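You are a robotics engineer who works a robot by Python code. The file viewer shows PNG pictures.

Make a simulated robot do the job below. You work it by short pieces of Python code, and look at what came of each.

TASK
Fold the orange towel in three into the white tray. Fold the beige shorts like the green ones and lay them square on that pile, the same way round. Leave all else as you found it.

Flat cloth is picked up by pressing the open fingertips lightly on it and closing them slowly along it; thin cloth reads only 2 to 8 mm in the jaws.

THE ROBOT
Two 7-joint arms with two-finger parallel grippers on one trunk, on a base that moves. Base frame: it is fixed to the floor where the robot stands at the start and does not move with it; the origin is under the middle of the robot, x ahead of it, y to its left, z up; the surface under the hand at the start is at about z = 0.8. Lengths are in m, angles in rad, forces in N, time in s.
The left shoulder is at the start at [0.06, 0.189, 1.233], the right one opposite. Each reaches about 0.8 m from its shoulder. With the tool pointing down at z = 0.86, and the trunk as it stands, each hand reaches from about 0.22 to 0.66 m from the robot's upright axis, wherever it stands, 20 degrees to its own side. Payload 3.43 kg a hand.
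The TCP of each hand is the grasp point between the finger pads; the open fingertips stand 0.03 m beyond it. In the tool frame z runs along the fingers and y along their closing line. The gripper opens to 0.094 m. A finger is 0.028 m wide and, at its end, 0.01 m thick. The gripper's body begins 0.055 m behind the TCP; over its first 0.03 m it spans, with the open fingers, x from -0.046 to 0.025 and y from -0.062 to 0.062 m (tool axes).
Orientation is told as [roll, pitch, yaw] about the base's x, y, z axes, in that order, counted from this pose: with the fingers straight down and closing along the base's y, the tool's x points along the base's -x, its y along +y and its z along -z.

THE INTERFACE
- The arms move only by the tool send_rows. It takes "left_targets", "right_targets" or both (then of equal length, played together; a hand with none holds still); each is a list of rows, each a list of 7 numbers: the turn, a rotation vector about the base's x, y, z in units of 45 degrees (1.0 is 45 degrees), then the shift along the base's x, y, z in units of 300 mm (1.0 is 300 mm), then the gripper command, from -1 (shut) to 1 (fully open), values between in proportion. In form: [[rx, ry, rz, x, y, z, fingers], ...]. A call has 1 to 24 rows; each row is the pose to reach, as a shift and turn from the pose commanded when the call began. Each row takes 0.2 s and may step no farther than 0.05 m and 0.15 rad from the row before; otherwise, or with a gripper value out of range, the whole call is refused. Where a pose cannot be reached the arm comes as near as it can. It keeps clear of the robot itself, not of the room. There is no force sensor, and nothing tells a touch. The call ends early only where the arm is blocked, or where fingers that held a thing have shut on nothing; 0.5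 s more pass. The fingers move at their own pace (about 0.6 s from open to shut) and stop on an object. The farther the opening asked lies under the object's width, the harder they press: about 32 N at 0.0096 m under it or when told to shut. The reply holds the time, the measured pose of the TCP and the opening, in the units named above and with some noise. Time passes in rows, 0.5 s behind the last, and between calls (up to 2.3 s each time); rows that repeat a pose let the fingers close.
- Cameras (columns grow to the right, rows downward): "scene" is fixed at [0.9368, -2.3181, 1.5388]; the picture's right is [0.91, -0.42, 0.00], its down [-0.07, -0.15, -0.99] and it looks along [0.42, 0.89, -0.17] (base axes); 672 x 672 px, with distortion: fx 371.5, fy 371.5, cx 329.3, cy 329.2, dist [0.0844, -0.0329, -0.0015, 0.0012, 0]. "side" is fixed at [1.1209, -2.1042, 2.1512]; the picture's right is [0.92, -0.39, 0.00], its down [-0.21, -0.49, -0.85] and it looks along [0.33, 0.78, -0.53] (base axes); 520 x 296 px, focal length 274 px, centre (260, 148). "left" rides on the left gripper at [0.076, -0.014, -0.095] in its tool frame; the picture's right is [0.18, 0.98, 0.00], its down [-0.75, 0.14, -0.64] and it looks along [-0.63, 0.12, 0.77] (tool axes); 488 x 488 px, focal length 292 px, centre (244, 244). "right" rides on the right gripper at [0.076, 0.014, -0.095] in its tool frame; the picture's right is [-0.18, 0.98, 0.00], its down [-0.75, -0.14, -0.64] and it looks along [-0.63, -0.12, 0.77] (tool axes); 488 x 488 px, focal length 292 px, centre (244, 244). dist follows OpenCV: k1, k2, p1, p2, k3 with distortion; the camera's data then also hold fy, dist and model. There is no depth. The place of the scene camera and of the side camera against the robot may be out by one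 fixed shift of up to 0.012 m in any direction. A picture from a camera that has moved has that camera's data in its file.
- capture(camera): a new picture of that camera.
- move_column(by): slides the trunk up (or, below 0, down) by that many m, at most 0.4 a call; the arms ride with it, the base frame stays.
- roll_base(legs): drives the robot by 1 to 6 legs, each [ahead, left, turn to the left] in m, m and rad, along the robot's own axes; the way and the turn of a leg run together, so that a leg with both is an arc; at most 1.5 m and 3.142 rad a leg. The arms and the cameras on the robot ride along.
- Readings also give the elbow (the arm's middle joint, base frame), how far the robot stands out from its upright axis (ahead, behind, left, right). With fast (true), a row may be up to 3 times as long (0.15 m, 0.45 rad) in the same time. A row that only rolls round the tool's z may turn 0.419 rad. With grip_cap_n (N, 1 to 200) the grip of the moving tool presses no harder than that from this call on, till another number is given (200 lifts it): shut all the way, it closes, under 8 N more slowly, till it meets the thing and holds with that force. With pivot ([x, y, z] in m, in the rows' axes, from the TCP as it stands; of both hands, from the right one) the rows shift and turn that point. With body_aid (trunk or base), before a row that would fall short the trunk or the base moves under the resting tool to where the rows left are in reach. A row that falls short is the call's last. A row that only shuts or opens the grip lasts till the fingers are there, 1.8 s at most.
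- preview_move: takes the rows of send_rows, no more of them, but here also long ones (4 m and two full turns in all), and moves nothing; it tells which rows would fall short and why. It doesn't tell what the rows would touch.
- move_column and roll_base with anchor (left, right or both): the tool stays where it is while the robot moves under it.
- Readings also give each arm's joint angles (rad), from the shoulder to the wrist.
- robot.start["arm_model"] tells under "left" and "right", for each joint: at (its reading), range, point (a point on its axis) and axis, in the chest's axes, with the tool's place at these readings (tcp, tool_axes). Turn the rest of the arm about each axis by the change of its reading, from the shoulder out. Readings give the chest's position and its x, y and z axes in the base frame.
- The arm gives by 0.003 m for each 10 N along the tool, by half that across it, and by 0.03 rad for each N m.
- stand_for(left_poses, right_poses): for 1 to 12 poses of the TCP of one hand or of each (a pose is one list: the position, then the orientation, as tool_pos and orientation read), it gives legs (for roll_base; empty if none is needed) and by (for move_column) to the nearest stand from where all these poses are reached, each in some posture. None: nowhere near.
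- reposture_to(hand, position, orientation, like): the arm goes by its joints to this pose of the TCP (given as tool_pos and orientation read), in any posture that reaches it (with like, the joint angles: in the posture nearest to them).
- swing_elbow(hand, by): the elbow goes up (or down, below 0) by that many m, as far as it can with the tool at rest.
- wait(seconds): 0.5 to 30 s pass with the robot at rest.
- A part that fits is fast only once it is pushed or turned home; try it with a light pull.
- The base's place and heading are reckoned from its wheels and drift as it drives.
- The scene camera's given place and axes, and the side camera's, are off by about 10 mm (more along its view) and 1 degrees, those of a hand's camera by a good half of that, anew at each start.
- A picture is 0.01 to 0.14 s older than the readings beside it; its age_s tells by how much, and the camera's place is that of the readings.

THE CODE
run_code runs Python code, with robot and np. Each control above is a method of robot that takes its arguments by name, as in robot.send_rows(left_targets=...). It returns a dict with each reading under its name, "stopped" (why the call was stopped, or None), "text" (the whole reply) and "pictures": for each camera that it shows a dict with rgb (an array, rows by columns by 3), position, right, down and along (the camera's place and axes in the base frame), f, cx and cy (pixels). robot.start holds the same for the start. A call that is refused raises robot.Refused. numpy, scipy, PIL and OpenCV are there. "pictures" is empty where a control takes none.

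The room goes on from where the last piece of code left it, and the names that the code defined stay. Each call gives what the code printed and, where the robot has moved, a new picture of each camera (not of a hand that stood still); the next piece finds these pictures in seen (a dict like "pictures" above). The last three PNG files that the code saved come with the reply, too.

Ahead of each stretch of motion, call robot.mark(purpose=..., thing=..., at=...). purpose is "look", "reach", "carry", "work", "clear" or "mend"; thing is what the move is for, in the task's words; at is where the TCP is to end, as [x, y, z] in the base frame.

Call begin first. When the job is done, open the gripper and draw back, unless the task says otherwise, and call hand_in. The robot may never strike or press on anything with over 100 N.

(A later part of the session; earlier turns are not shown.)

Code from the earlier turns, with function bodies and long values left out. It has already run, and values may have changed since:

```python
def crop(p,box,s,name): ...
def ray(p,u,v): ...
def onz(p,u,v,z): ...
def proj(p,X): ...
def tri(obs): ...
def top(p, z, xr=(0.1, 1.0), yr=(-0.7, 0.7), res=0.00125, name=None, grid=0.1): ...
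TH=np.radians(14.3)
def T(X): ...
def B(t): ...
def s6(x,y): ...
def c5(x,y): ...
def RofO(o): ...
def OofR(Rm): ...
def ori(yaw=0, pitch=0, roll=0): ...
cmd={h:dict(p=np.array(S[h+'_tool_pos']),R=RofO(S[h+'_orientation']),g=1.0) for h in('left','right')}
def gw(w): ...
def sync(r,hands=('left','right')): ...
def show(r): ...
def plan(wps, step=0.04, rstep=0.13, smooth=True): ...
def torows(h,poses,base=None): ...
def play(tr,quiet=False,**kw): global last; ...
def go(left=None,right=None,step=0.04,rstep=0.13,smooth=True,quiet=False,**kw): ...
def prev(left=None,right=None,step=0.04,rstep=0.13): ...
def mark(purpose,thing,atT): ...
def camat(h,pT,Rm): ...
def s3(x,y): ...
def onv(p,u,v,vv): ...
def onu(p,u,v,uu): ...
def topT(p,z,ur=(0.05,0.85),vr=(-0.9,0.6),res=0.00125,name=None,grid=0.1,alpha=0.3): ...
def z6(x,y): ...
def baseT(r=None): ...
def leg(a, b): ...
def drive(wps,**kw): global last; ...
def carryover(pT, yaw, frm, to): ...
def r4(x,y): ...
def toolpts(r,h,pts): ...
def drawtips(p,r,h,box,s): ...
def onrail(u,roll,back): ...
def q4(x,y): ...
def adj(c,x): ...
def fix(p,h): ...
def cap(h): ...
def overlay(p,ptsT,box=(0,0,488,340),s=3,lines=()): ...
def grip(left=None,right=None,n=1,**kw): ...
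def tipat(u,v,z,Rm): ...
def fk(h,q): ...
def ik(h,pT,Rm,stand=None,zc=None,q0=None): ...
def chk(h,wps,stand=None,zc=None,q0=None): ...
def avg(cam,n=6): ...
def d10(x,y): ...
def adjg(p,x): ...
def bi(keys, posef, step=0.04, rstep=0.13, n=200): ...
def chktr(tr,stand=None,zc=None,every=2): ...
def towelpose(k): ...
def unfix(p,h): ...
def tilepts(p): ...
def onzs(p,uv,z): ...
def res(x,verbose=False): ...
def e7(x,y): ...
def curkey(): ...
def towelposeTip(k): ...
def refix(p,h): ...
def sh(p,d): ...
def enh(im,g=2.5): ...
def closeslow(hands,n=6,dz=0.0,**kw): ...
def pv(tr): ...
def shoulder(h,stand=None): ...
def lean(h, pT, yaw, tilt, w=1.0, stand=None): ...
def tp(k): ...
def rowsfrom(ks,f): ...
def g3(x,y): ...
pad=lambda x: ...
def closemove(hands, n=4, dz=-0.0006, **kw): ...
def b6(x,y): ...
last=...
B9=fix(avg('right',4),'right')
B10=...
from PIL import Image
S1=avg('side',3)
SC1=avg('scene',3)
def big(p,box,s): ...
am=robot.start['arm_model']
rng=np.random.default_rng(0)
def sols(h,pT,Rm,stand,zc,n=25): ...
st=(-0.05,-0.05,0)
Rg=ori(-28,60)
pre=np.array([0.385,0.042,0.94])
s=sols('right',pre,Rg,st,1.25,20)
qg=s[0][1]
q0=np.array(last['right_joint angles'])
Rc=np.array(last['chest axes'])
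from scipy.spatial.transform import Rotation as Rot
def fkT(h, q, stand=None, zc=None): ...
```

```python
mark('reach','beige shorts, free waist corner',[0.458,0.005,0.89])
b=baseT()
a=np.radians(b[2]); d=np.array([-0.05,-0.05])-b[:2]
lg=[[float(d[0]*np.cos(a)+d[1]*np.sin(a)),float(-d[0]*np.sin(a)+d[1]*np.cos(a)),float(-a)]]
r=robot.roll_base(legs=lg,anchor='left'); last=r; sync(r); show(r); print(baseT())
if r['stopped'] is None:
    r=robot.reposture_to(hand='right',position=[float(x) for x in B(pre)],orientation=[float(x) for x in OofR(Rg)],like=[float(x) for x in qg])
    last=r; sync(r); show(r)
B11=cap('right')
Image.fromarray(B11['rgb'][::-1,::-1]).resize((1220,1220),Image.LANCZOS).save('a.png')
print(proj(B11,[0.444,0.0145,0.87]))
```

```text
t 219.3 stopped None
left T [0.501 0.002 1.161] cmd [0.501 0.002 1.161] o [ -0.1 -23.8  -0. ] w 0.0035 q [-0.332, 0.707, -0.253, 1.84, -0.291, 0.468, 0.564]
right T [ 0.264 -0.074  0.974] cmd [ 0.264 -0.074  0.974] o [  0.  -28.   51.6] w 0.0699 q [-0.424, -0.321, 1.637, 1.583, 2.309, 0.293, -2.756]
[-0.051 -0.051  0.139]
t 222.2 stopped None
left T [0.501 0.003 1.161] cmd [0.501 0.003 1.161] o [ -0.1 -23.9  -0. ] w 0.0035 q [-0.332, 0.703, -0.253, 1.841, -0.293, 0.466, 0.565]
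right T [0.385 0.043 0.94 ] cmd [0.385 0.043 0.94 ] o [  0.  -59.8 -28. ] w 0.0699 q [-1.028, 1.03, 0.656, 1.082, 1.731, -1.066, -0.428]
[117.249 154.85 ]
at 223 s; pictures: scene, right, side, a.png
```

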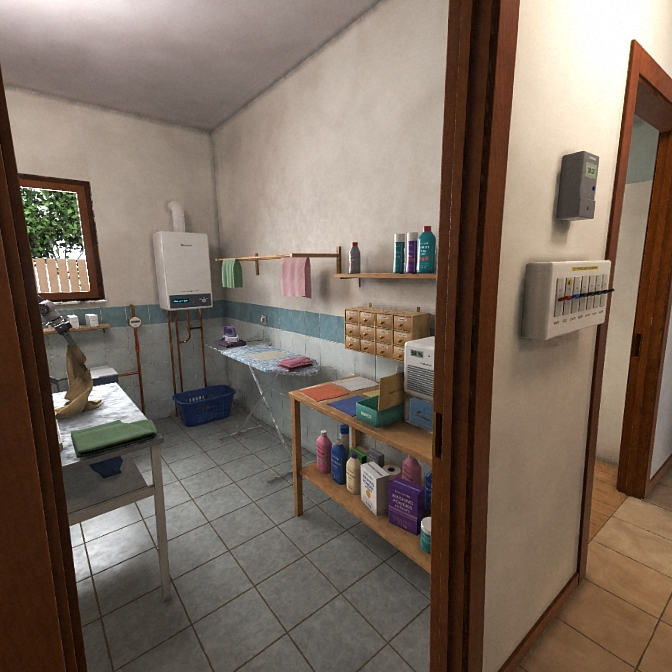

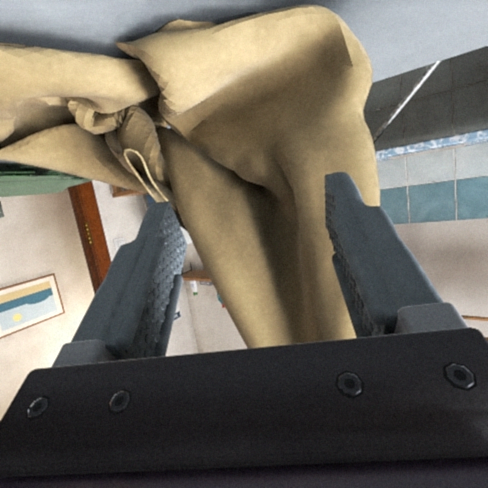

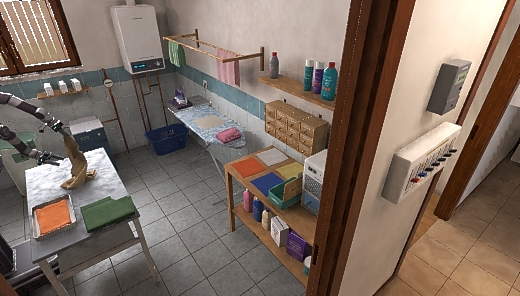

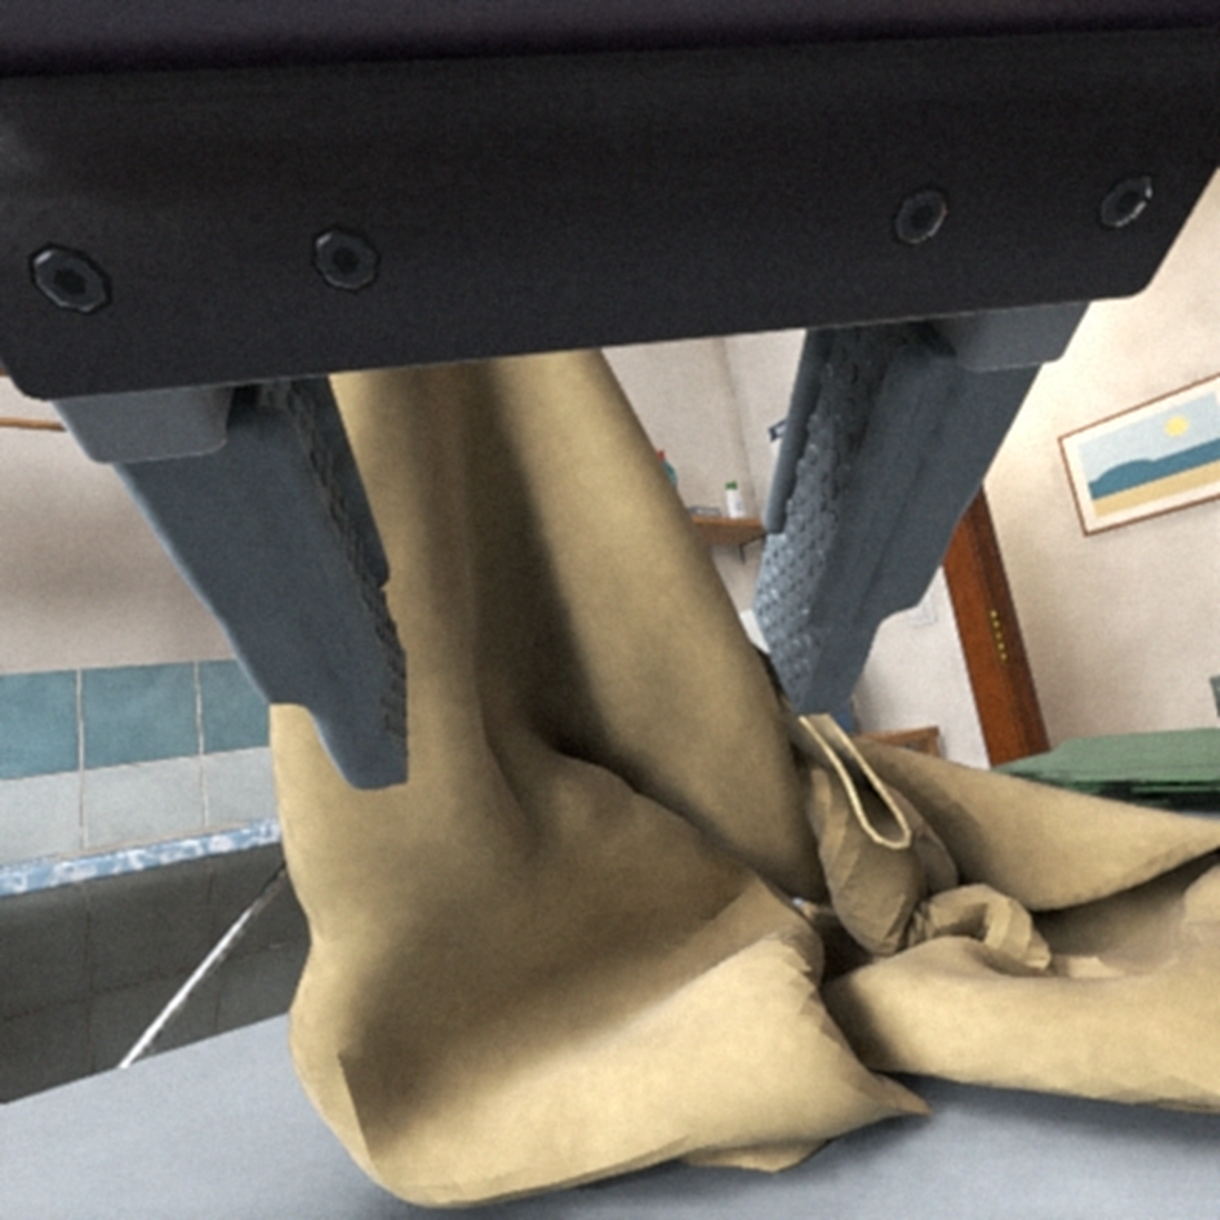

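```python
c,res=tri([(B9,477,290),(B10,280,211),(B11,130,149)]); print(c,res)
c2,res=tri([(B10,280,211),(B11,130,149)]); print(c2,res)
# band edge higher up
for px in [(145,171),(163,201)]:
    print([onu(B11,px[0],px[1],u) for u in (0.44,0.45,0.46)])
for px in [(276,240),(273,265),(269,300)]:
    print('B10',[onv(B10,px[0],px[1],v) for v in (0.005,0.02,0.035)])
Image.fromarray(np.array(big(B11,(80,80,240,240),7))[::-1,::-1]).save('a.png')
```

```text
[0.447 0.023 0.866] [array([-1.8,  1.7]), array([ 1.3, -0. ]), array([-2.3, -1.4])]
[0.448 0.023 0.866] [array([-0.1,  0.7]), array([-0.7, -0.8])]
[array([0.445, 0.036, 0.886]), array([0.458, 0.026, 0.884]), array([0.471, 0.016, 0.882])]
[array([0.442, 0.048, 0.91 ]), array([0.454, 0.039, 0.909]), array([0.467, 0.031, 0.909])]
B10 [array([0.51 , 0.135, 0.846]), array([0.518, 0.153, 0.838]), array([0.526, 0.17 , 0.83 ])]
B10 [array([0.521, 0.138, 0.882]), array([0.53 , 0.156, 0.876]), array([0.539, 0.173, 0.869])]
B10 [array([0.536, 0.142, 0.931]), array([0.546, 0.16 , 0.927]), array([0.555, 0.178, 0.923])]
at 223 s; pictures: a.png
```

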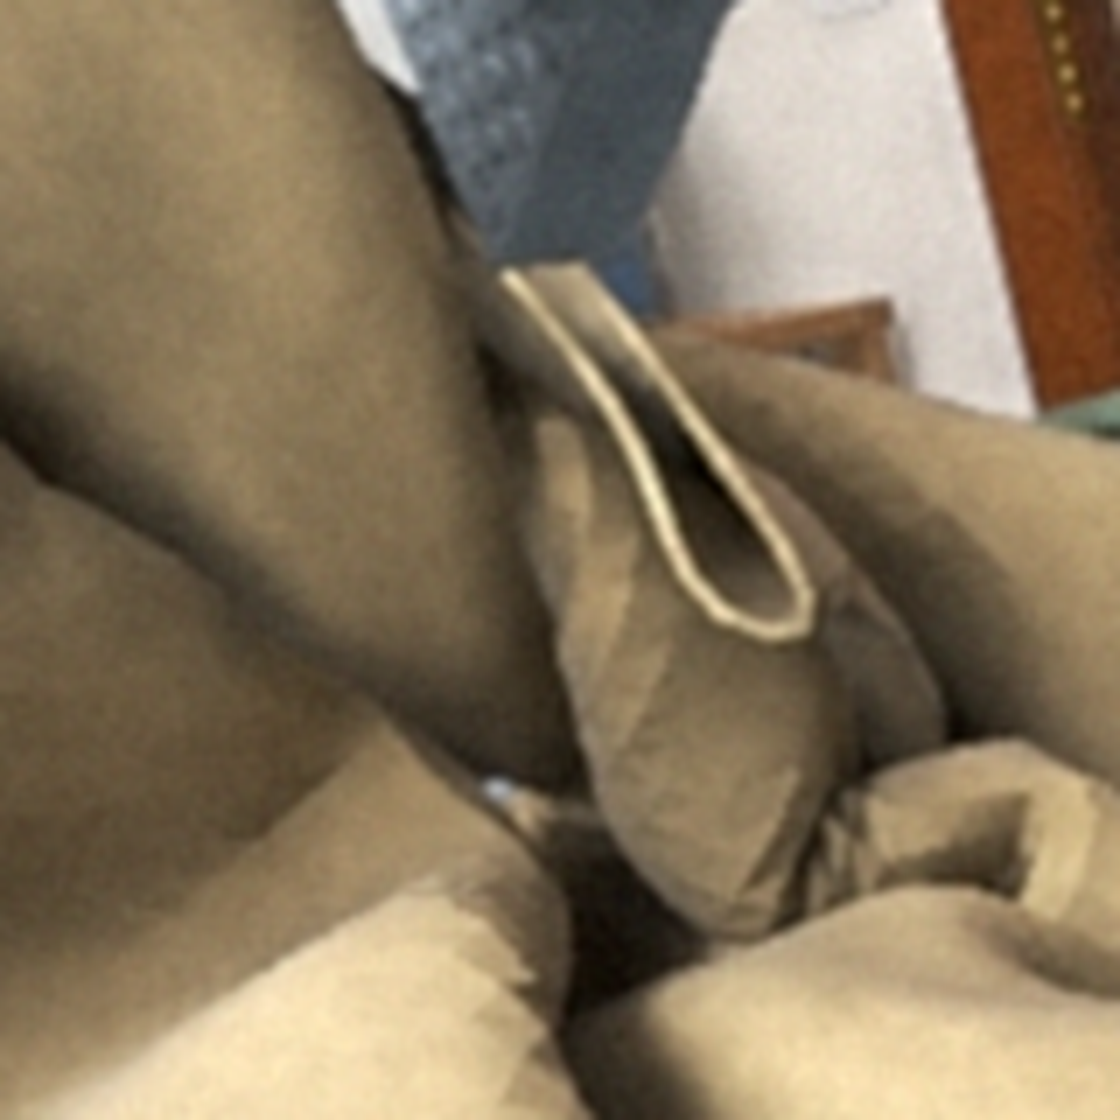

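```python
def rayT(p,u,v):
    d=np.array(p['along'])+np.array(p['right'])*(u-p['cx'])/p['f']+np.array(p['down'])*(v-p['cy'])/p['f']
    o=T(p['position']); d=T(np.array(p['position'])+d)-o
    return o,d/np.linalg.norm(d)
def at(p,u,v,ax,val):
    o,d=rayT(p,u,v); return o+d*(val-o[ax])/d[ax]
for px in [(130,149),(143,173),(162,202)]:
    for uu in (0.445,0.455,0.465,0.475):
        P=at(B11,px[0],px[1],0,uu); print(px,P,proj(B10,P))
Image.fromarray(np.array(big(B10,(200,160,320,340),6))).save('a.png')
```

```text
(130, 149) [ 0.445 -0.094  0.866] [211.965 152.716]
(130, 149) [ 0.455 -0.107  0.862] [189.631 145.576]
(130, 149) [ 0.465 -0.12   0.859] [166.385 138.145]
(130, 149) [ 0.475 -0.134  0.856] [142.169 130.403]
(143, 173) [ 0.445 -0.085  0.886] [221.122 181.07 ]
(143, 173) [ 0.455 -0.097  0.884] [199.568 176.397]
(143, 173) [ 0.465 -0.11   0.882] [177.129 171.531]
(143, 173) [ 0.475 -0.122  0.88 ] [153.75  166.462]
(162, 202) [ 0.445 -0.07   0.91 ] [234.89  216.939]
(162, 202) [ 0.455 -0.081  0.91 ] [214.789 215.412]
(162, 202) [ 0.465 -0.093  0.91 ] [193.906 213.825]
(162, 202) [ 0.475 -0.105  0.909] [172.194 212.175]
at 223 s; pictures: a.png
```

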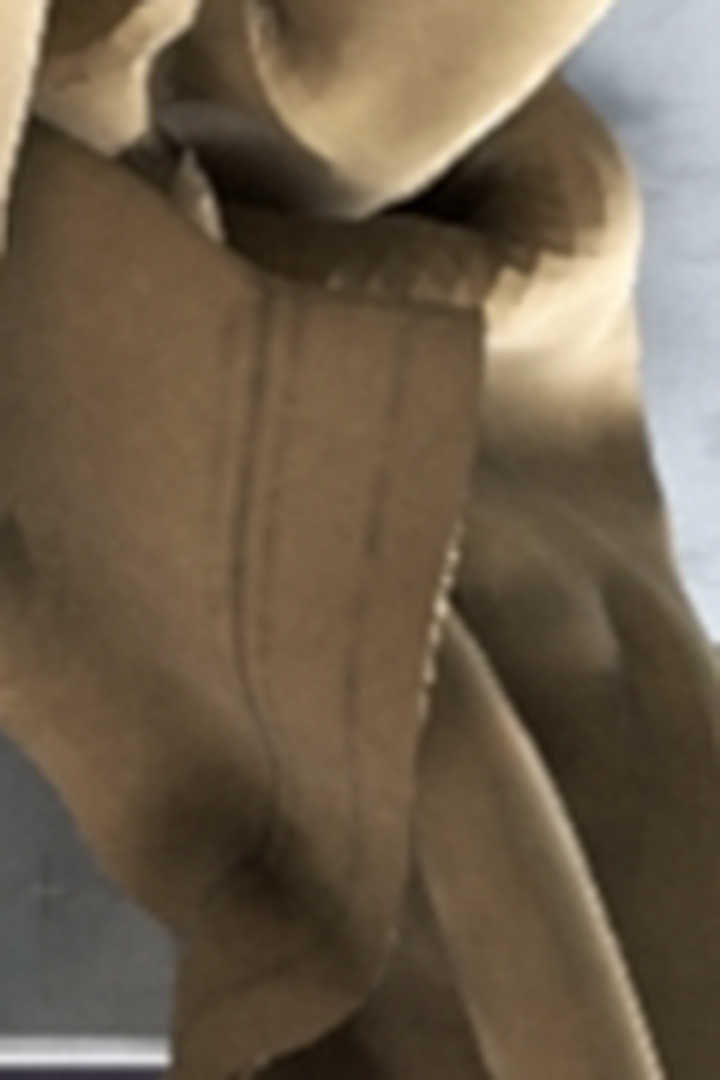

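```python
def triT(l):
    c,res=tri(l); return T(c),res
def projT(p,P): return proj(p,B(np.array(P,float)))
print(triT([(B10,280,211),(B11,130,149)]), triT([(B9,439,287),(B10,244,206)]))
for px in [(130,149),(143,173),(162,202)]:
    for uu in (0.43,0.44,0.45,0.46):
        P=at(B11,px[0],px[1],0,uu); print(px,P,projT(B10,P))
st=tuple(baseT())
for yaw,pit in [(-28,60),(-40,60),(-55,60),(-45,50)]:
    q,e1,e2=ik('right',[0.45,-0.095,0.89],ori(yaw,pit),q0=np.array(last['right_joint angles'])); print(yaw,pit,q,e1,e2)
```

```text
(array([ 0.44 , -0.088,  0.866]), [array([-0.1,  0.7]), array([-0.7, -0.8])]) (array([ 0.453, -0.128,  0.864]), [array([0.2, 1.1]), array([ 0. , -1.2])])
(130, 149) [ 0.43  -0.074  0.87 ] [296.318 214.708]
(130, 149) [ 0.44  -0.087  0.867] [280.729 212.501]
(130, 149) [ 0.45  -0.101  0.864] [265.082 210.286]
(130, 149) [ 0.46  -0.114  0.861] [249.377 208.062]
(143, 173) [ 0.43  -0.066  0.889] [303.859 231.939]
(143, 173) [ 0.44  -0.078  0.887] [288.762 231.019]
(143, 173) [ 0.45  -0.091  0.885] [273.599 230.094]
(143, 173) [ 0.46  -0.103  0.883] [258.37  229.166]
(162, 202) [ 0.43  -0.052  0.911] [314.784 253.448]
(162, 202) [ 0.44  -0.064  0.91 ] [300.526 254.146]
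(162, 202) [ 0.45  -0.075  0.91 ] [286.207 254.847]
(162, 202) [ 0.46  -0.087  0.91 ] [271.829 255.552]
-28 60 [-0.673  1.058  0.817  1.074  1.279 -0.98  -0.215] 3.000190568194321e-08 1.3953947104740304e-07
-40 60 [-0.701  1.159  0.687  1.     1.579 -1.022 -0.345] 1.4144605925373997e-08 3.4314106264616e-08
-55 60 [-0.705  1.313  0.512  0.867  1.899 -1.144 -0.497] 3.607110342328302e-08 1.0009144822400914e-07
-45 50 [-0.657  1.105  0.642  1.04   1.745 -0.881 -0.464] 1.1868803117820442e-08 3.020295641290403e-08
at 223 s; pictures: none, as the robot has not moved
```

```python
def Rzy(zT,yT):
    z=np.array(zT,float); z/=np.linalg.norm(z); y=np.array(yT,float); y-=z*(y@z); y/=np.linalg.norm(y); x=np.cross(y,z)
    RT=np.stack([x,y,z],1)
    return RT
R0=ori(0,0); print(R0 if isinstance(R0,np.ndarray) else R0.as_matrix())
Rb=Rot.from_euler('z',np.radians(TH) if TH>3 else TH).as_matrix(); print(TH, Rb@Rzy([0,0,-1],[0,1,0]))
for ro in (-15,15):
    Rm=ori(-48,62,ro); Rm=Rm if isinstance(Rm,np.ndarray) else Rm.as_matrix(); print(ro,(Rb.T@Rm).T)
```

```text
[[-0.969 -0.247  0.   ]
 [-0.247  0.969  0.   ]
 [ 0.     0.    -1.   ]]
0.24958208303518914 [[-0.969 -0.247  0.   ]
 [-0.247  0.969  0.   ]
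 [ 0.     0.    -1.   ]]
-15 [[-0.519  0.22  -0.826]
 [ 0.766  0.548 -0.336]
 [ 0.378 -0.807 -0.453]]
15 [[-0.444  0.136 -0.886]
 [ 0.47   0.877 -0.1  ]
 [ 0.763 -0.461 -0.453]]
at 223 s; pictures: none, as the robot has not moved
```

```python
Rb=Rot.from_euler('z',TH).as_matrix()
def RZY(z,y): return Rb@Rzy(z,y)
zt=np.array([0.55,-0.70,-0.46]); zt/=np.linalg.norm(zt)
Rg=RZY(zt,[0.777,0.53,-0.28]); print((Rb.T@Rg).T, type(ori(0,0)))
tip=np.array([0.461,-0.112,0.878]); tcpg=tip-0.03*zt
pre2=tcpg-0.06*np.array([0.52,-0.80,-0.30])
print(tcpg,pre2, ik('right',tcpg,Rg,q0=np.array(last['right_joint angles'])))
tr=plan({'right':[(pre2,Rg,gw(0.05))]},0.03,0.1)
if pv(tr):
    play(tr)
    B12=cap('right')
    Image.fromarray(B12['rgb'][::-1,::-1]).resize((1220,1220),Image.LANCZOS).save('a.png')
    print(projT(B12,[0.44,-0.088,0.866]))
```

```text
[[-0.455  0.211 -0.865]
 [ 0.701  0.684 -0.203]
 [ 0.549 -0.699 -0.459]] <class 'numpy.ndarray'>
[ 0.445 -0.091  0.892] [ 0.413 -0.043  0.91 ] (array([-0.732,  1.311,  0.518,  0.91 ,  1.832, -1.161, -0.673]), np.float64(3.747444360345028e-08), np.float64(1.0925602030171847e-07))
4 every row is in reach
t 223.7 stopped None
left T [0.501 0.003 1.16 ] cmd [0.501 0.003 1.161] o [ -0.1 -23.8  -0. ] w 0.0035 q [-0.332, 0.703, -0.253, 1.843, -0.293, 0.466, 0.567]
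right T [ 0.413 -0.043  0.91 ] cmd [ 0.413 -0.043  0.91 ] o [-24.1 -59.9 -24.4] w 0.0499 q [-0.859, 1.257, 0.513, 0.951, 1.946, -1.216, -0.674]
[236.413 152.572]
at 224 s; pictures: scene, right, side, a.png
```

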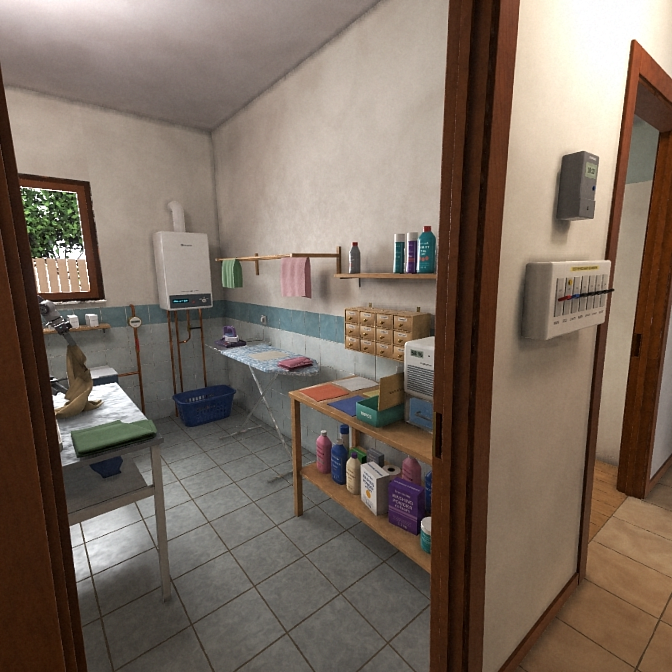

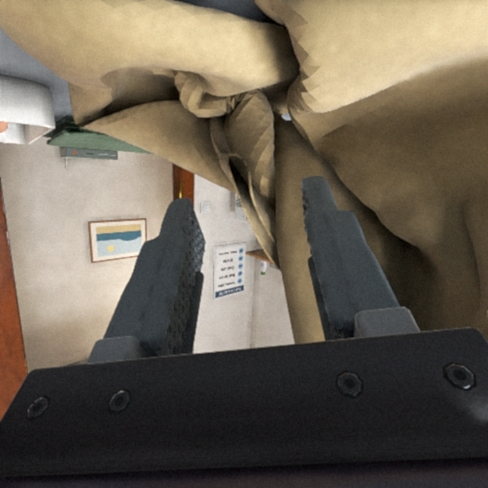

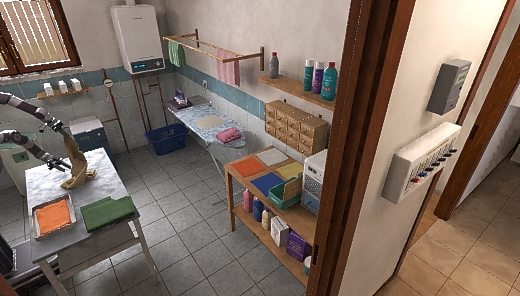

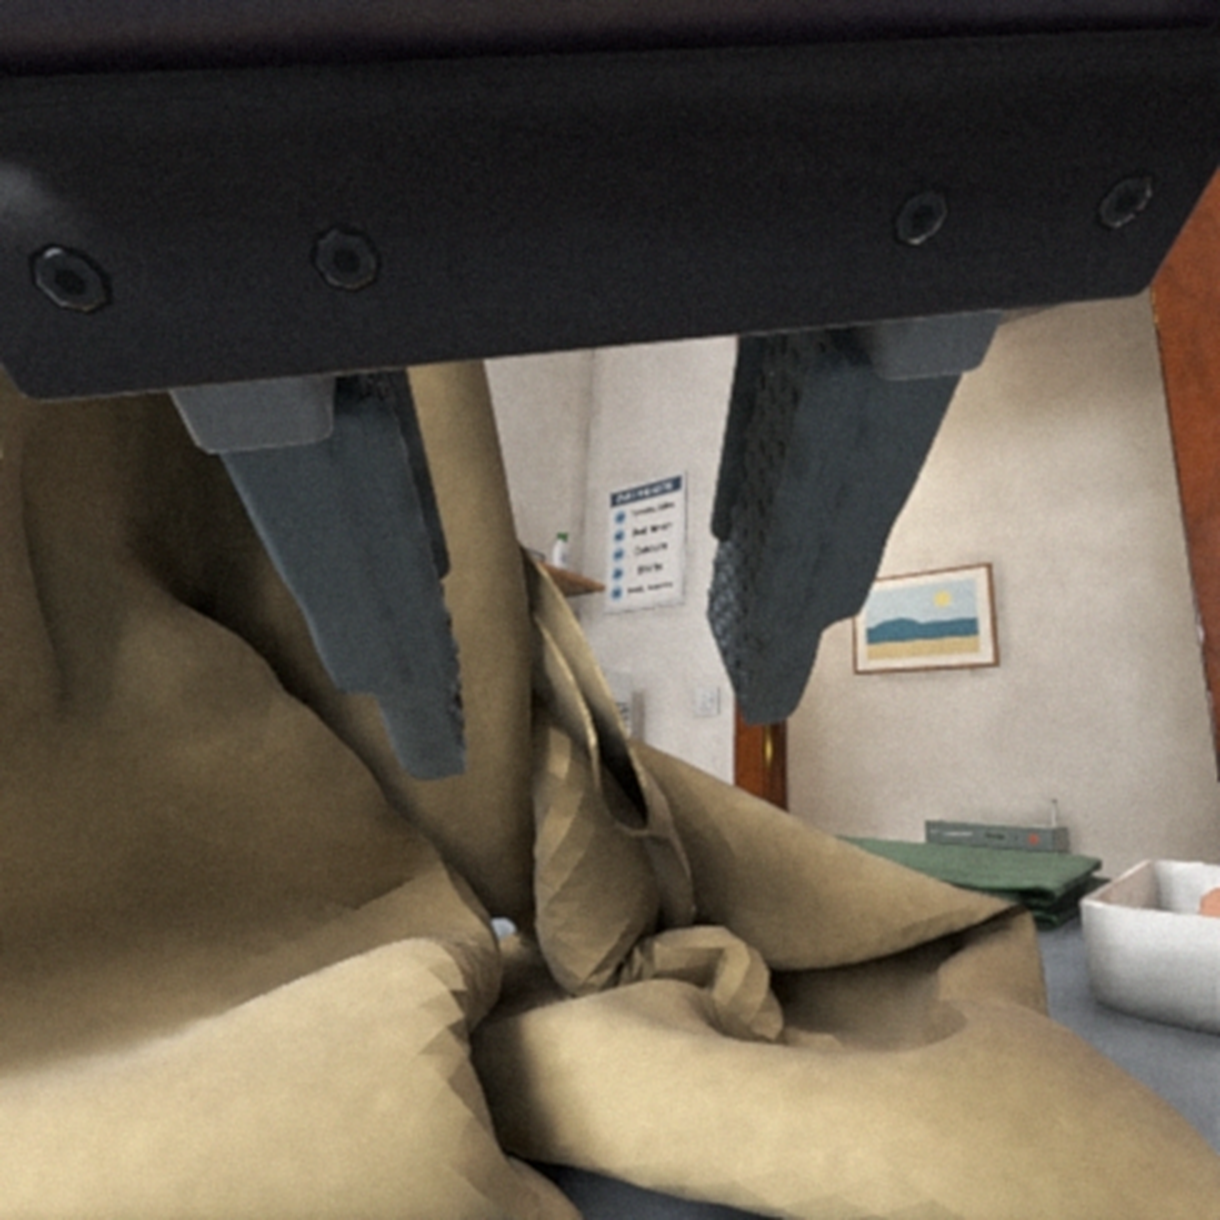

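```python
print(triT([(B10,280,211),(B11,130,149),(B12,232,155)]))
best=[]
for vv in range(150,260,4):
    c,res=triT([(B11,182,222),(B12,276 if vv<240 else 279,vv)]); best.append((np.abs(np.concatenate(res)).sum(),vv,c))
best.sort(key=lambda x:x[0]); print(best[:2])
best=[]
for vv in range(120,260,4):
    c,res=triT([(B11,168,170),(B12,275,vv)]); best.append((np.abs(np.concatenate(res)).sum(),vv,c))
best.sort(key=lambda x:x[0]); print(best[:2])
y=(Rb.T@Rg)[:,1]; x=(Rb.T@Rg)[:,0]
for s_ in (0.025,0.035,-0.025):
    for k in (-0.014,0.014):
        P=tip+s_*y+k*x; print(s_,k,P,projT(B12,P),projT(B11,P))
```

```text
(array([ 0.439, -0.089,  0.867]), [array([-0. ,  0.6]), array([-2.1,  0.1]), array([ 2.3, -0.7])])
[(np.float64(0.2), 258, array([ 0.477, -0.086,  0.93 ])), (np.float64(0.6000000000000001), 254, array([ 0.486, -0.095,  0.93 ]))]
[(np.float64(0.2), 172, array([ 0.535, -0.153,  0.873])), (np.float64(1.1), 168, array([ 0.56 , -0.18 ,  0.868]))]
0.025 -0.014 [ 0.485 -0.098  0.885] [279.481 188.482] [169.905 173.552]
0.025 0.014 [ 0.472 -0.092  0.861] [274.579 148.479] [157.698 143.959]
0.035 -0.014 [ 0.492 -0.091  0.883] [294.461 186.093] [180.276 169.799]
0.035 0.014 [ 0.479 -0.085  0.859] [291.027 145.569] [168.866 140.11 ]
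-0.025 -0.014 [ 0.45  -0.132  0.895] [207.343 199.99 ] [116.347 192.932]
-0.025 0.014 [ 0.437 -0.126  0.871] [195.66  162.441] [ 99.894 163.878]
at 224 s; pictures: none, as the robot has not moved
```

```python
tcpg=tip-0.03*zt-0.003*y+np.array([-0.001,0.001,0.001])
mid=0.5*(pre2+tcpg)-0.001*y
tr=plan({'right':[(mid,Rg,gw(0.036)),(tcpg,Rg,gw(0.036))]},0.015,0.1)
if pv(tr):
    play(tr)
    B13=cap('right')
    grip(right=-1)
    B14=cap('right')
    Image.fromarray(np.hstack([B13['rgb'][::-1,::-1],B14['rgb'][::-1,::-1]])).resize((1600,800),Image.LANCZOS).save('a.png')
```

```text
4 every row is in reach
t 225.7 stopped None
left T [0.501 0.003 1.16 ] cmd [0.501 0.003 1.161] o [ -0.1 -23.9  -0. ] w 0.0035 q [-0.332, 0.703, -0.251, 1.843, -0.293, 0.466, 0.567]
right T [ 0.441 -0.093  0.893] cmd [ 0.441 -0.092  0.893] o [-24.1 -59.9 -24.4] w 0.036 q [-0.735, 1.267, 0.548, 0.96, 1.813, -1.154, -0.63]
t 227.1 stopped None
left T [0.501 0.003 1.161] cmd [0.501 0.003 1.161] o [ -0.1 -23.9  -0. ] w 0.0035 q [-0.332, 0.703, -0.253, 1.843, -0.293, 0.466, 0.567]
right T [ 0.441 -0.093  0.894] cmd [ 0.441 -0.092  0.893] o [-24.2 -59.9 -24.2] w 0.0032 q [-0.735, 1.267, 0.548, 0.96, 1.813, -1.154, -0.632]
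at 228 s; pictures: scene, right, side, a.png
```

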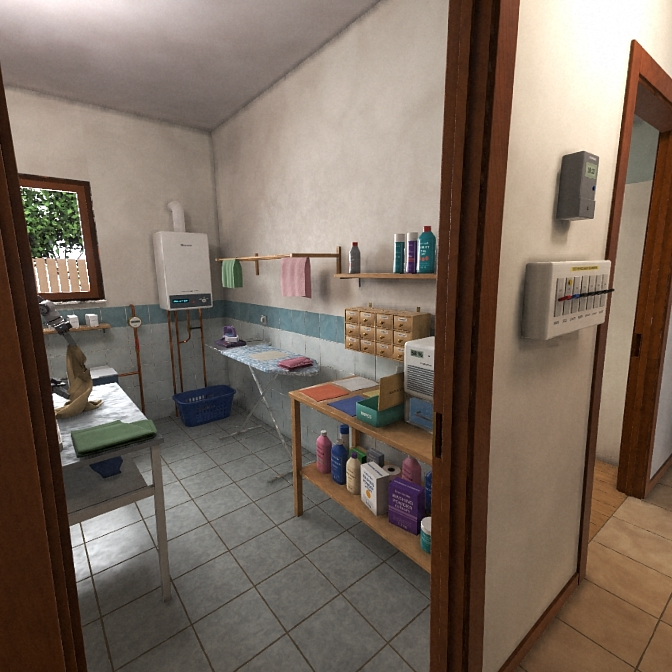

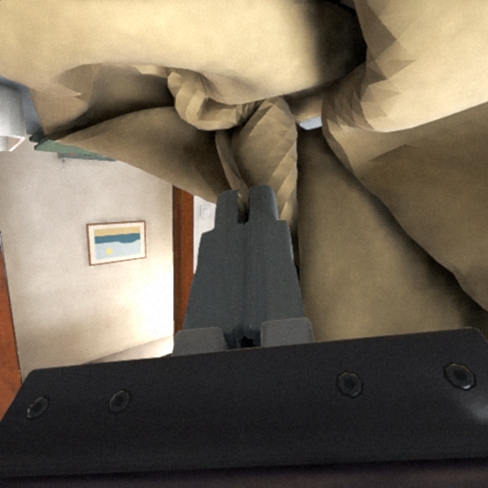

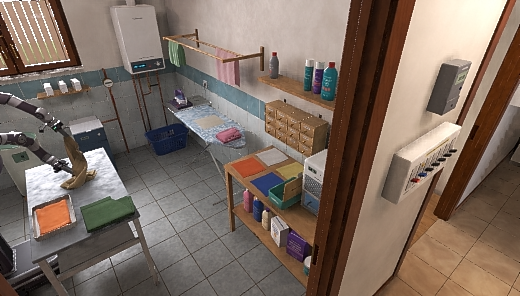

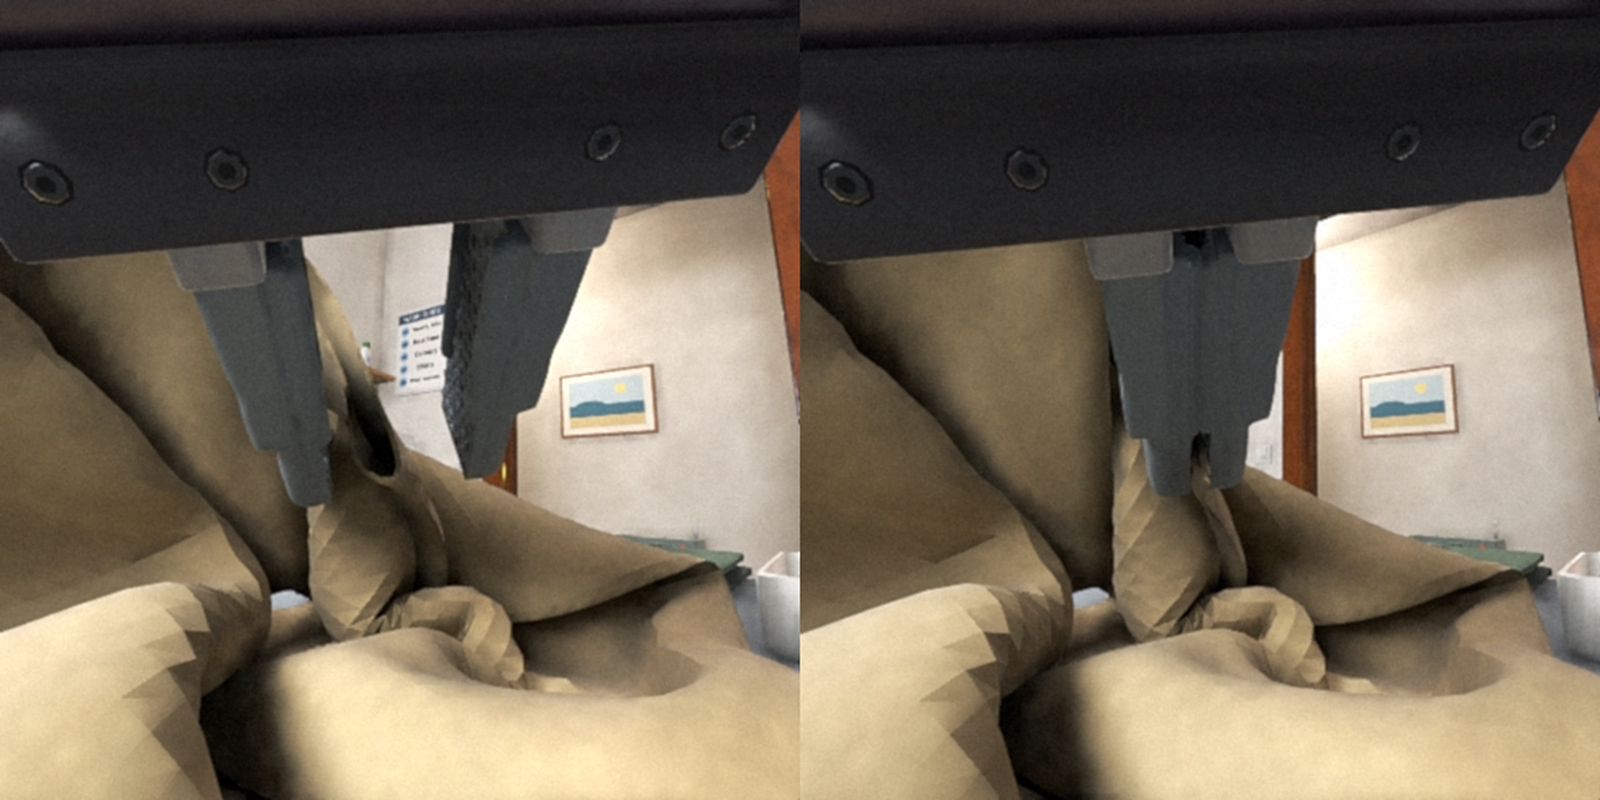

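```python
mark('carry','beige shorts, held by both waist corners',[0.40,-0.16,1.17])
tr=plan({'right':[([0.42,-0.12,0.98],ori(-5,45),-1),([0.41,-0.155,1.08],ori(42,22),-1),([0.40,-0.16,1.165],ori(90,0),-1)],
         'left':[([0.48,0.05,1.18],ori(0,20),-1),([0.44,0.11,1.185],ori(0,12),-1),([0.40,0.15,1.19],ori(0,5),-1)]},0.035,0.12)
print(chktr(tr))
ok=pv(tr)
```

```text
right 23 rows; end q [-0.09  0.55 -0.21  2.08 -2.81 -0.69  1.17] short: [(18, np.float64(0.001), np.float64(0.017)), (20, np.float64(0.009), np.float64(0.115)), (22, np.float64(0.017), np.float64(0.219)), (22, np.float64(0.017), np.float64(0.219))]
left 23 rows; end q [ 0.03  0.49 -0.26  2.03  0.    0.79  0.21] short: []
None
23 right hand would fall short: row 20, 21, 22, 23 (row 20: joint 3, 5 at its end (1 is at the shoulder); short by 0.006 m and 0.07 rad; another posture of the arm reaches the last pose; with body_aid the robot looks for a place from which the rows are in reach)
at 228 s; pictures: scene, side
```

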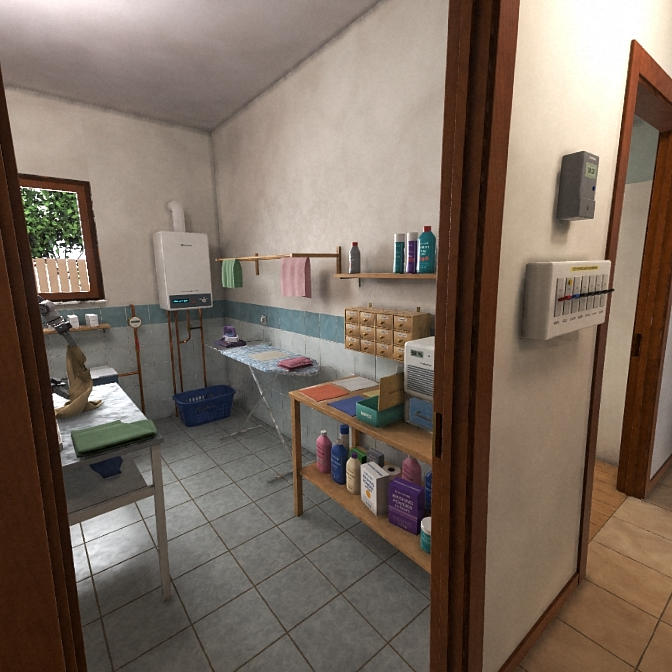

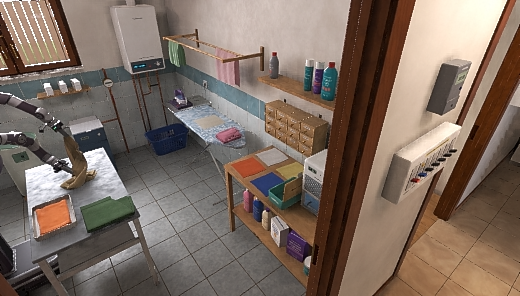

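```python
q0=np.array(last['right_joint angles']); st=tuple(baseT())
pend=np.array([0.42,-0.24,1.15]); Rend=ori(90,0)
s=sols('right',pend,Rend,st,None,30)
for m,q in s[:8]: print(round(m,2),q)
qe=[q for m,q in s if abs(q[4])<1.2][0]
Ltip=T(last['left_tool_pos'])+0.03*(Rb.T@RofO(last['left_orientation']))[:,2]
for t in np.linspace(0,1,11):
    p,Rm=fkT('right',q0+(qe-q0)*t)
    print(round(t,1),p,'z',Rm[:,2],'y',Rm[:,1],'cam',p+Rm@np.array([0.076,0.014,-0.095]),'d',round(np.linalg.norm(p+0.02*Rm[:,2]-Ltip),3))
```

```text
0.13 [ 0.002  0.554 -0.058  1.818 -0.001  0.829 -1.819]
0.13 [ 0.002  0.55  -0.05   1.813 -0.001  0.83  -1.819]
0.13 [ 0.002  0.517  0.015  1.777 -0.001  0.833 -1.819]
0.12 [ 0.002  0.494  0.062  1.751 -0.001  0.837 -1.819]
0.1 [ 0.002  0.701 -0.349  1.963 -0.001  0.828 -1.819]
0.1 [ 0.002  0.403  0.242  1.642 -0.001  0.856 -1.819]
0.09 [ 0.002  0.347  0.354  1.569 -0.001  0.873 -1.819]
0.05 [ 0.002  0.257  0.538  1.441 -0.001  0.908 -1.819]
0.0 [ 0.441 -0.092  0.896] z [ 0.554 -0.697 -0.456] y [ 0.699  0.687 -0.201] cam [ 0.363 -0.001  0.871] d 0.276
0.1 [ 0.493 -0.072  0.914] z [ 0.65  -0.527 -0.548] y [ 0.506  0.838 -0.207] cam [0.395 0.001 0.902] d 0.245
0.2 [ 0.534 -0.055  0.938] z [ 0.709 -0.346 -0.614] y [ 0.271  0.938 -0.215] cam [ 0.42  -0.008  0.936] d 0.22
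0.3 [ 0.562 -0.043  0.967] z [ 0.728 -0.169 -0.665] y [ 0.012  0.972 -0.235] cam [ 0.44  -0.026  0.972] d 0.197
0.4 [ 0.576 -0.039  0.996] z [ 0.704 -0.012 -0.71 ] y [-0.251  0.931 -0.265] cam [ 0.455 -0.053  1.01 ] d 0.175
0.5 [ 0.577 -0.045  1.024] z [ 0.642  0.112 -0.759] y [-0.495  0.816 -0.298] cam [ 0.464 -0.088  1.048] d 0.153
0.6 [ 0.565 -0.063  1.051] z [ 0.547  0.192 -0.815] y [-0.701  0.637 -0.321] cam [ 0.468 -0.129  1.087] d 0.132
0.7 [ 0.542 -0.091  1.075] z [ 0.429  0.22  -0.876] y [-0.854  0.414 -0.314] cam [ 0.467 -0.173  1.126] d 0.123
0.8 [ 0.51  -0.131  1.098] z [ 0.295  0.194 -0.936] y [-0.949  0.173 -0.263] cam [ 0.46  -0.22   1.166] d 0.141
0.9 [ 0.47  -0.18   1.122] z [ 0.15   0.118 -0.982] y [-0.986 -0.057 -0.158] cam [ 0.447 -0.268  1.205] d 0.188
1.0 [ 0.423 -0.236  1.15 ] z [-0. -0. -1.] y [-0.969 -0.247 -0.   ] cam [ 0.428 -0.313  1.245] d 0.255
at 228 s; pictures: none, as the robot has not moved
```

```python
import types,builtins
mine={'C1','C1l','S1','SC1','big','a','b','f','am','h','rng','sols','st','yaw','pit','s','Rg','pre','qg','q0','Rc','p','Rm','t','d','lg','r','c','res','c2','px','rayT','at','uu','P','R0','Rb','ro','zt','tip','tcpg','pre2','tr','best','vv','y','x','s_','k','mid','pend','Rend','qe','Ltip','m','q','e1','e2','ok'}
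def names(co):
    import dis
    out={i.argval for i in dis.get_instructions(co) if i.opname in('LOAD_GLOBAL',)}
    for k_ in co.co_consts:
        if isinstance(k_,types.CodeType): out|=names(k_)
    return out
for n_,f_ in list(globals().items()):
    if isinstance(f_,types.FunctionType) and f_.__globals__ is globals():
        u_=names(f_.__code__)&mine
        if u_: print(n_,u_)
R0=np.diag([-1.,1.,-1.])
print((Rb.T@RofO(last['right_orientation'])).T, fkT('right',np.array(last['right_joint angles']))[1].T)
print((Rb.T@ori(90,0)).T); print(cmd)
```

```text
RofO {'R0'}
OofR {'R0'}
ori {'R0'}
sols {'am', 'rng'}
at {'rayT'}
RZY {'Rb'}
[[-0.457  0.205 -0.865]
 [ 0.697  0.687 -0.205]
 [ 0.552 -0.697 -0.457]] [[-0.454  0.207 -0.867]
 [ 0.699  0.687 -0.201]
 [ 0.554 -0.697 -0.456]]
[[-0. -1.  0.]
 [-1.  0.  0.]
 [ 0.  0. -1.]]
{'left': {'p': array([0.485, 0.127, 1.161]), 'R': array([[-0.886, -0.246,  0.393],
       [-0.225,  0.969,  0.098],
       [-0.405, -0.002, -0.914]]), 'g': np.float64(-1.0)}, 'right': {'p': array([0.451, 0.02 , 0.893]), 'R': array([[-0.493,  0.51 ,  0.704],
       [ 0.092,  0.836, -0.541],
       [-0.865, -0.203, -0.459]]), 'g': -1}}
at 228 s; pictures: none, as the robot has not moved
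```

```python
pend=np.array([0.42,-0.25,1.15]); Rend=ori(90,0)
qe,e1,e2=ik('right',pend,Rend,q0=np.array([0,0.55,-0.05,1.8,0,0.83,-1.57])); print(qe,e1,e2)
for t in np.linspace(0,1,11):
    p,Rm=fkT('right',q0+(qe-q0)*t)
    print(round(t,1),p,'z',Rm[:,2],'y',Rm[:,1],'wrist',p-0.2*Rm[:,2],'d',round(np.linalg.norm(p+0.02*Rm[:,2]-Ltip),3))
pL,RL=fkT('left',np.array(last['left_joint angles'])); print(pL,pL-0.2*RL[:,2], pL+RL@np.array([0.076,-0.014,-0.095]))
```

```text
[ 0.026  0.548 -0.045  1.811 -0.001  0.83  -1.594] 1.3223295510029763e-09 5.805037501219988e-09
0.0 [ 0.441 -0.092  0.896] z [ 0.554 -0.697 -0.456] y [ 0.699  0.687 -0.201] wrist [0.33  0.047 0.987] d 0.276
0.1 [ 0.493 -0.073  0.914] z [ 0.648 -0.529 -0.548] y [ 0.52   0.833 -0.188] wrist [0.363 0.033 1.024] d 0.246
0.2 [ 0.534 -0.057  0.938] z [ 0.708 -0.349 -0.614] y [ 0.305  0.935 -0.181] wrist [0.393 0.013 1.061] d 0.22
0.3 [ 0.563 -0.047  0.967] z [ 0.727 -0.174 -0.665] y [ 0.065  0.98  -0.186] wrist [ 0.418 -0.012  1.099] d 0.198
0.4 [ 0.578 -0.045  0.996] z [ 0.704 -0.019 -0.71 ] y [-0.181  0.962 -0.205] wrist [ 0.437 -0.041  1.138] d 0.177
0.5 [ 0.579 -0.052  1.024] z [ 0.643  0.104 -0.759] y [-0.416  0.88  -0.231] wrist [ 0.45  -0.073  1.176] d 0.156
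0.6 [ 0.567 -0.071  1.051] z [ 0.55   0.184 -0.815] y [-0.622  0.741 -0.253] wrist [ 0.457 -0.107  1.214] d 0.137
0.7 [ 0.545 -0.1    1.075] z [ 0.433  0.213 -0.876] y [-0.788  0.561 -0.253] wrist [ 0.458 -0.143  1.25 ] d 0.131
0.8 [ 0.512 -0.141  1.098] z [ 0.298  0.189 -0.936] y [-0.907  0.361 -0.216] wrist [ 0.452 -0.178  1.285] d 0.15
0.9 [ 0.471 -0.19   1.122] z [ 0.153  0.115 -0.982] y [-0.977  0.165 -0.133] wrist [ 0.441 -0.213  1.319] d 0.197
1.0 [ 0.423 -0.246  1.15 ] z [-0. -0. -1.] y [-1.  0. -0.] wrist [ 0.423 -0.246  1.35 ] d 0.265
[0.499 0.002 1.163] [0.418 0.003 1.346] [ 0.391 -0.012  1.219]
at 228 s; pictures: none, as the robot has not moved
```

```python
p1=np.array([0.39,-0.175,1.04]); R1=ori(5,50); pl=np.array([0.43,0.12,1.175])
tr=plan({'right':[([0.425,-0.115,0.96],ori(-28,56),-1),(p1,R1,-1)],'left':[([0.475,0.05,1.17],ori(0,18),-1),(pl,ori(0,8),-1)]},0.03,0.11)
chktr(tr); ok=pv(tr)
q1,e1,e2=ik('right',p1,R1,q0=q0); print(q1)
pend=np.array([0.42,-0.19,1.15])
qe,e1,e2=ik('right',pend,Rend,q0=np.array([0,0.55,-0.05,1.8,0,0.83,-1.57])); print(qe,e1,e2)
Ltip=pl+0.03*(Rb.T@ori(0,8))[:,2]
for t in np.linspace(0,1,6):
    p,Rm=fkT('right',q1+(qe-q1)*t)
    print(round(t,1),p,'z',Rm[:,2],'y',Rm[:,1],'d',round(np.linalg.norm(p+0.02*Rm[:,2]-Ltip),3))
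```

```text
right 9 rows; end q [-0.22  0.14  1.04  1.91  0.15 -0.82 -0.01] short: []
left 9 rows; end q [-0.05  0.57 -0.26  1.97 -0.01  0.72  0.05] short: []
9 every row is in reach
[-0.223  0.393  0.693  2.132  0.13  -0.947  0.012]
[-0.119  0.557 -0.048  1.798 -0.     0.836 -1.449] 5.794465982130389e-09 2.8783059318527335e-08
0.0 [ 0.393 -0.171  1.04 ] z [ 0.763  0.067 -0.643] y [-0.087  0.996  0.   ] d 0.314
0.2 [ 0.415 -0.165  1.037] z [ 0.638  0.073 -0.767] y [-0.308  0.937 -0.166] d 0.309
0.4 [ 0.43  -0.162  1.048] z [ 0.494  0.074 -0.866] y [-0.559  0.791 -0.251] d 0.304
0.6 [ 0.436 -0.165  1.07 ] z [ 0.336  0.062 -0.94 ] y [-0.787  0.567 -0.244] d 0.299
0.8 [ 0.434 -0.173  1.105] z [ 0.17   0.037 -0.985] y [-0.944  0.292 -0.152] d 0.299
1.0 [ 0.423 -0.186  1.15 ] z [-0. -0. -1.] y [-1.  0. -0.] d 0.307
at 228 s; pictures: scene, side
```

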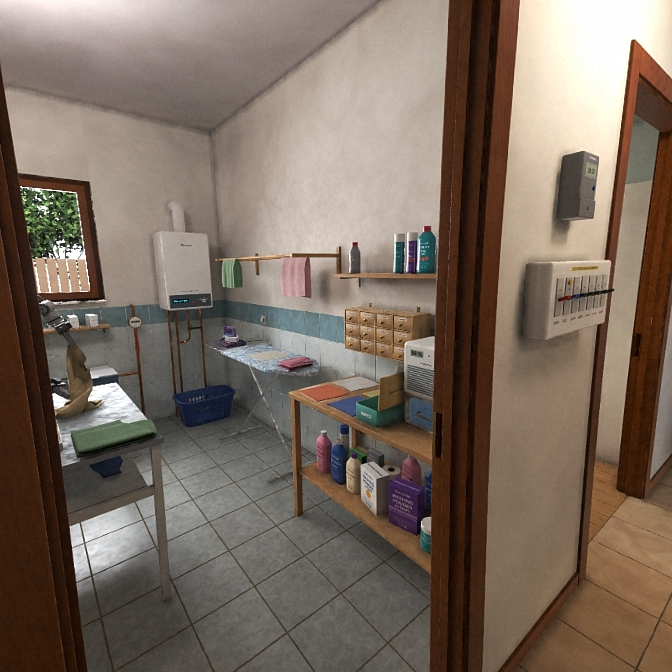

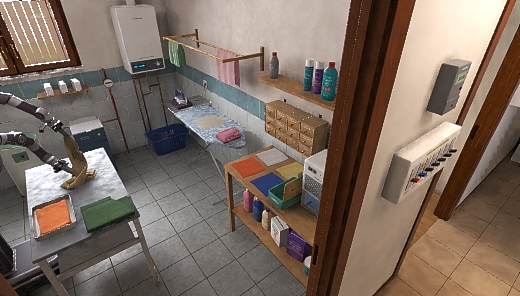

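```python
mark('carry','beige shorts, held by both waist corners',[0.42,-0.19,1.31])
play(tr)
r=robot.reposture_to(hand='right',position=[float(x) for x in B(pend)],orientation=[float(x) for x in OofR(Rend)],like=[float(x) for x in qe])
last=r; sync(r); show(r)
if r['stopped'] is None and r['right_gripper_width']>0.002 and r['left_gripper_width']>0.002:
    r=robot.move_column(by=0.16); last=r; sync(r); show(r)
S1=avg('side',2); SC1=avg('scene',2)
a=big(S1,(20,70,150,220),6); b=big(SC1,(10,260,140,440),6).crop((0,100,780,1000))
Image.fromarray(np.hstack([np.array(a),np.array(b)])).save('b.png')
```

```text
t 230.1 stopped None
left T [0.43  0.12  1.175] cmd [0.43  0.12  1.175] o [-0.1 -8.1 -0.1] w 0.0035 q [-0.058, 0.539, -0.229, 1.972, -0.009, 0.716, 0.059]
right T [ 0.389 -0.176  1.04 ] cmd [ 0.39  -0.175  1.04 ] o [  0.2 -50.3   4.7] w 0.0032 q [-0.209, 0.077, 1.105, 1.892, 0.133, -0.813, -0.009]
Traceback (most recent call last):
  File "code91", line 4, in <module>
    r=robot.reposture_to(hand='right',position=[float(x) for x in B(pend)],orientation=[float(x) for x in OofR(Rend)],like=[float(x) for x in qe])
Refused: it found no way there; nothing moved
at 231 s; pictures: scene, right, left, side
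```

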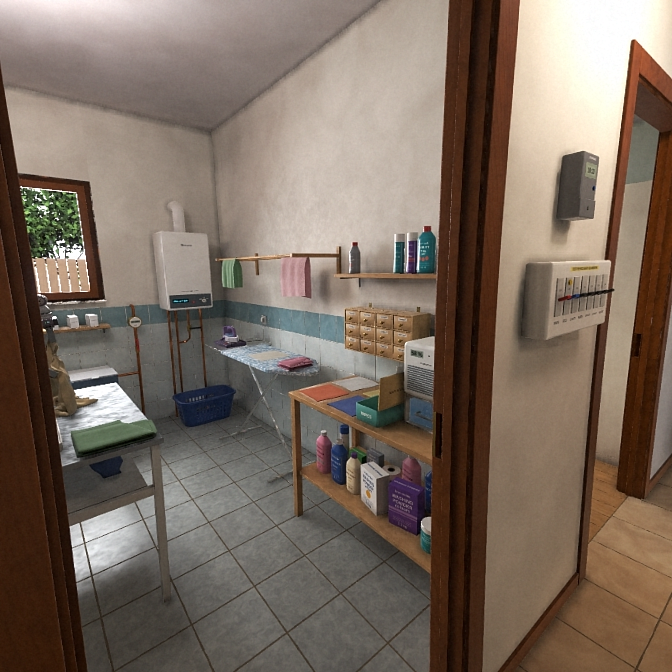

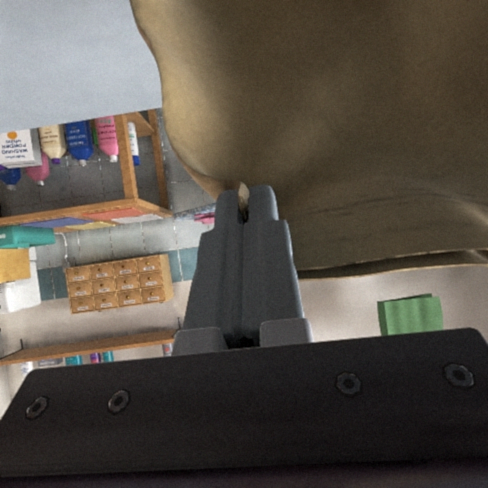

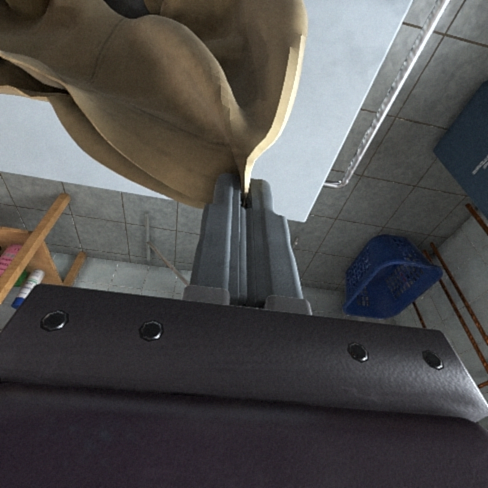

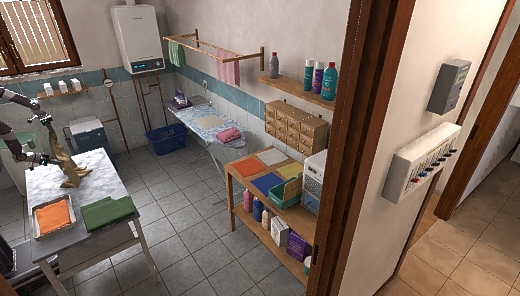

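```python
def Rtool(Rm,deg): return Rm@Rot.from_euler('z',np.radians(deg)).as_matrix()
wp=[]
for t in (0.25,0.5,0.75,1.0):
    P=p1+(np.array([0.42,-0.18,1.15])-p1)*t
    wp.append((P,Rtool(ori(8.5,50*(1-t)),-81.5*t),-1))
print((Rb.T@wp[-1][1]).T)
tr=plan({'right':wp},0.03,0.12)
chktr(tr); ok=pv(tr)
```

```text
[[-0. -1.  0.]
 [-1.  0.  0.]
 [ 0.  0. -1.]]
right 15 rows; end q [-0.14  0.34  0.39  1.52 -0.    0.89 -1.43] short: []
15 every row is in reach
at 232 s; pictures: scene, side
```

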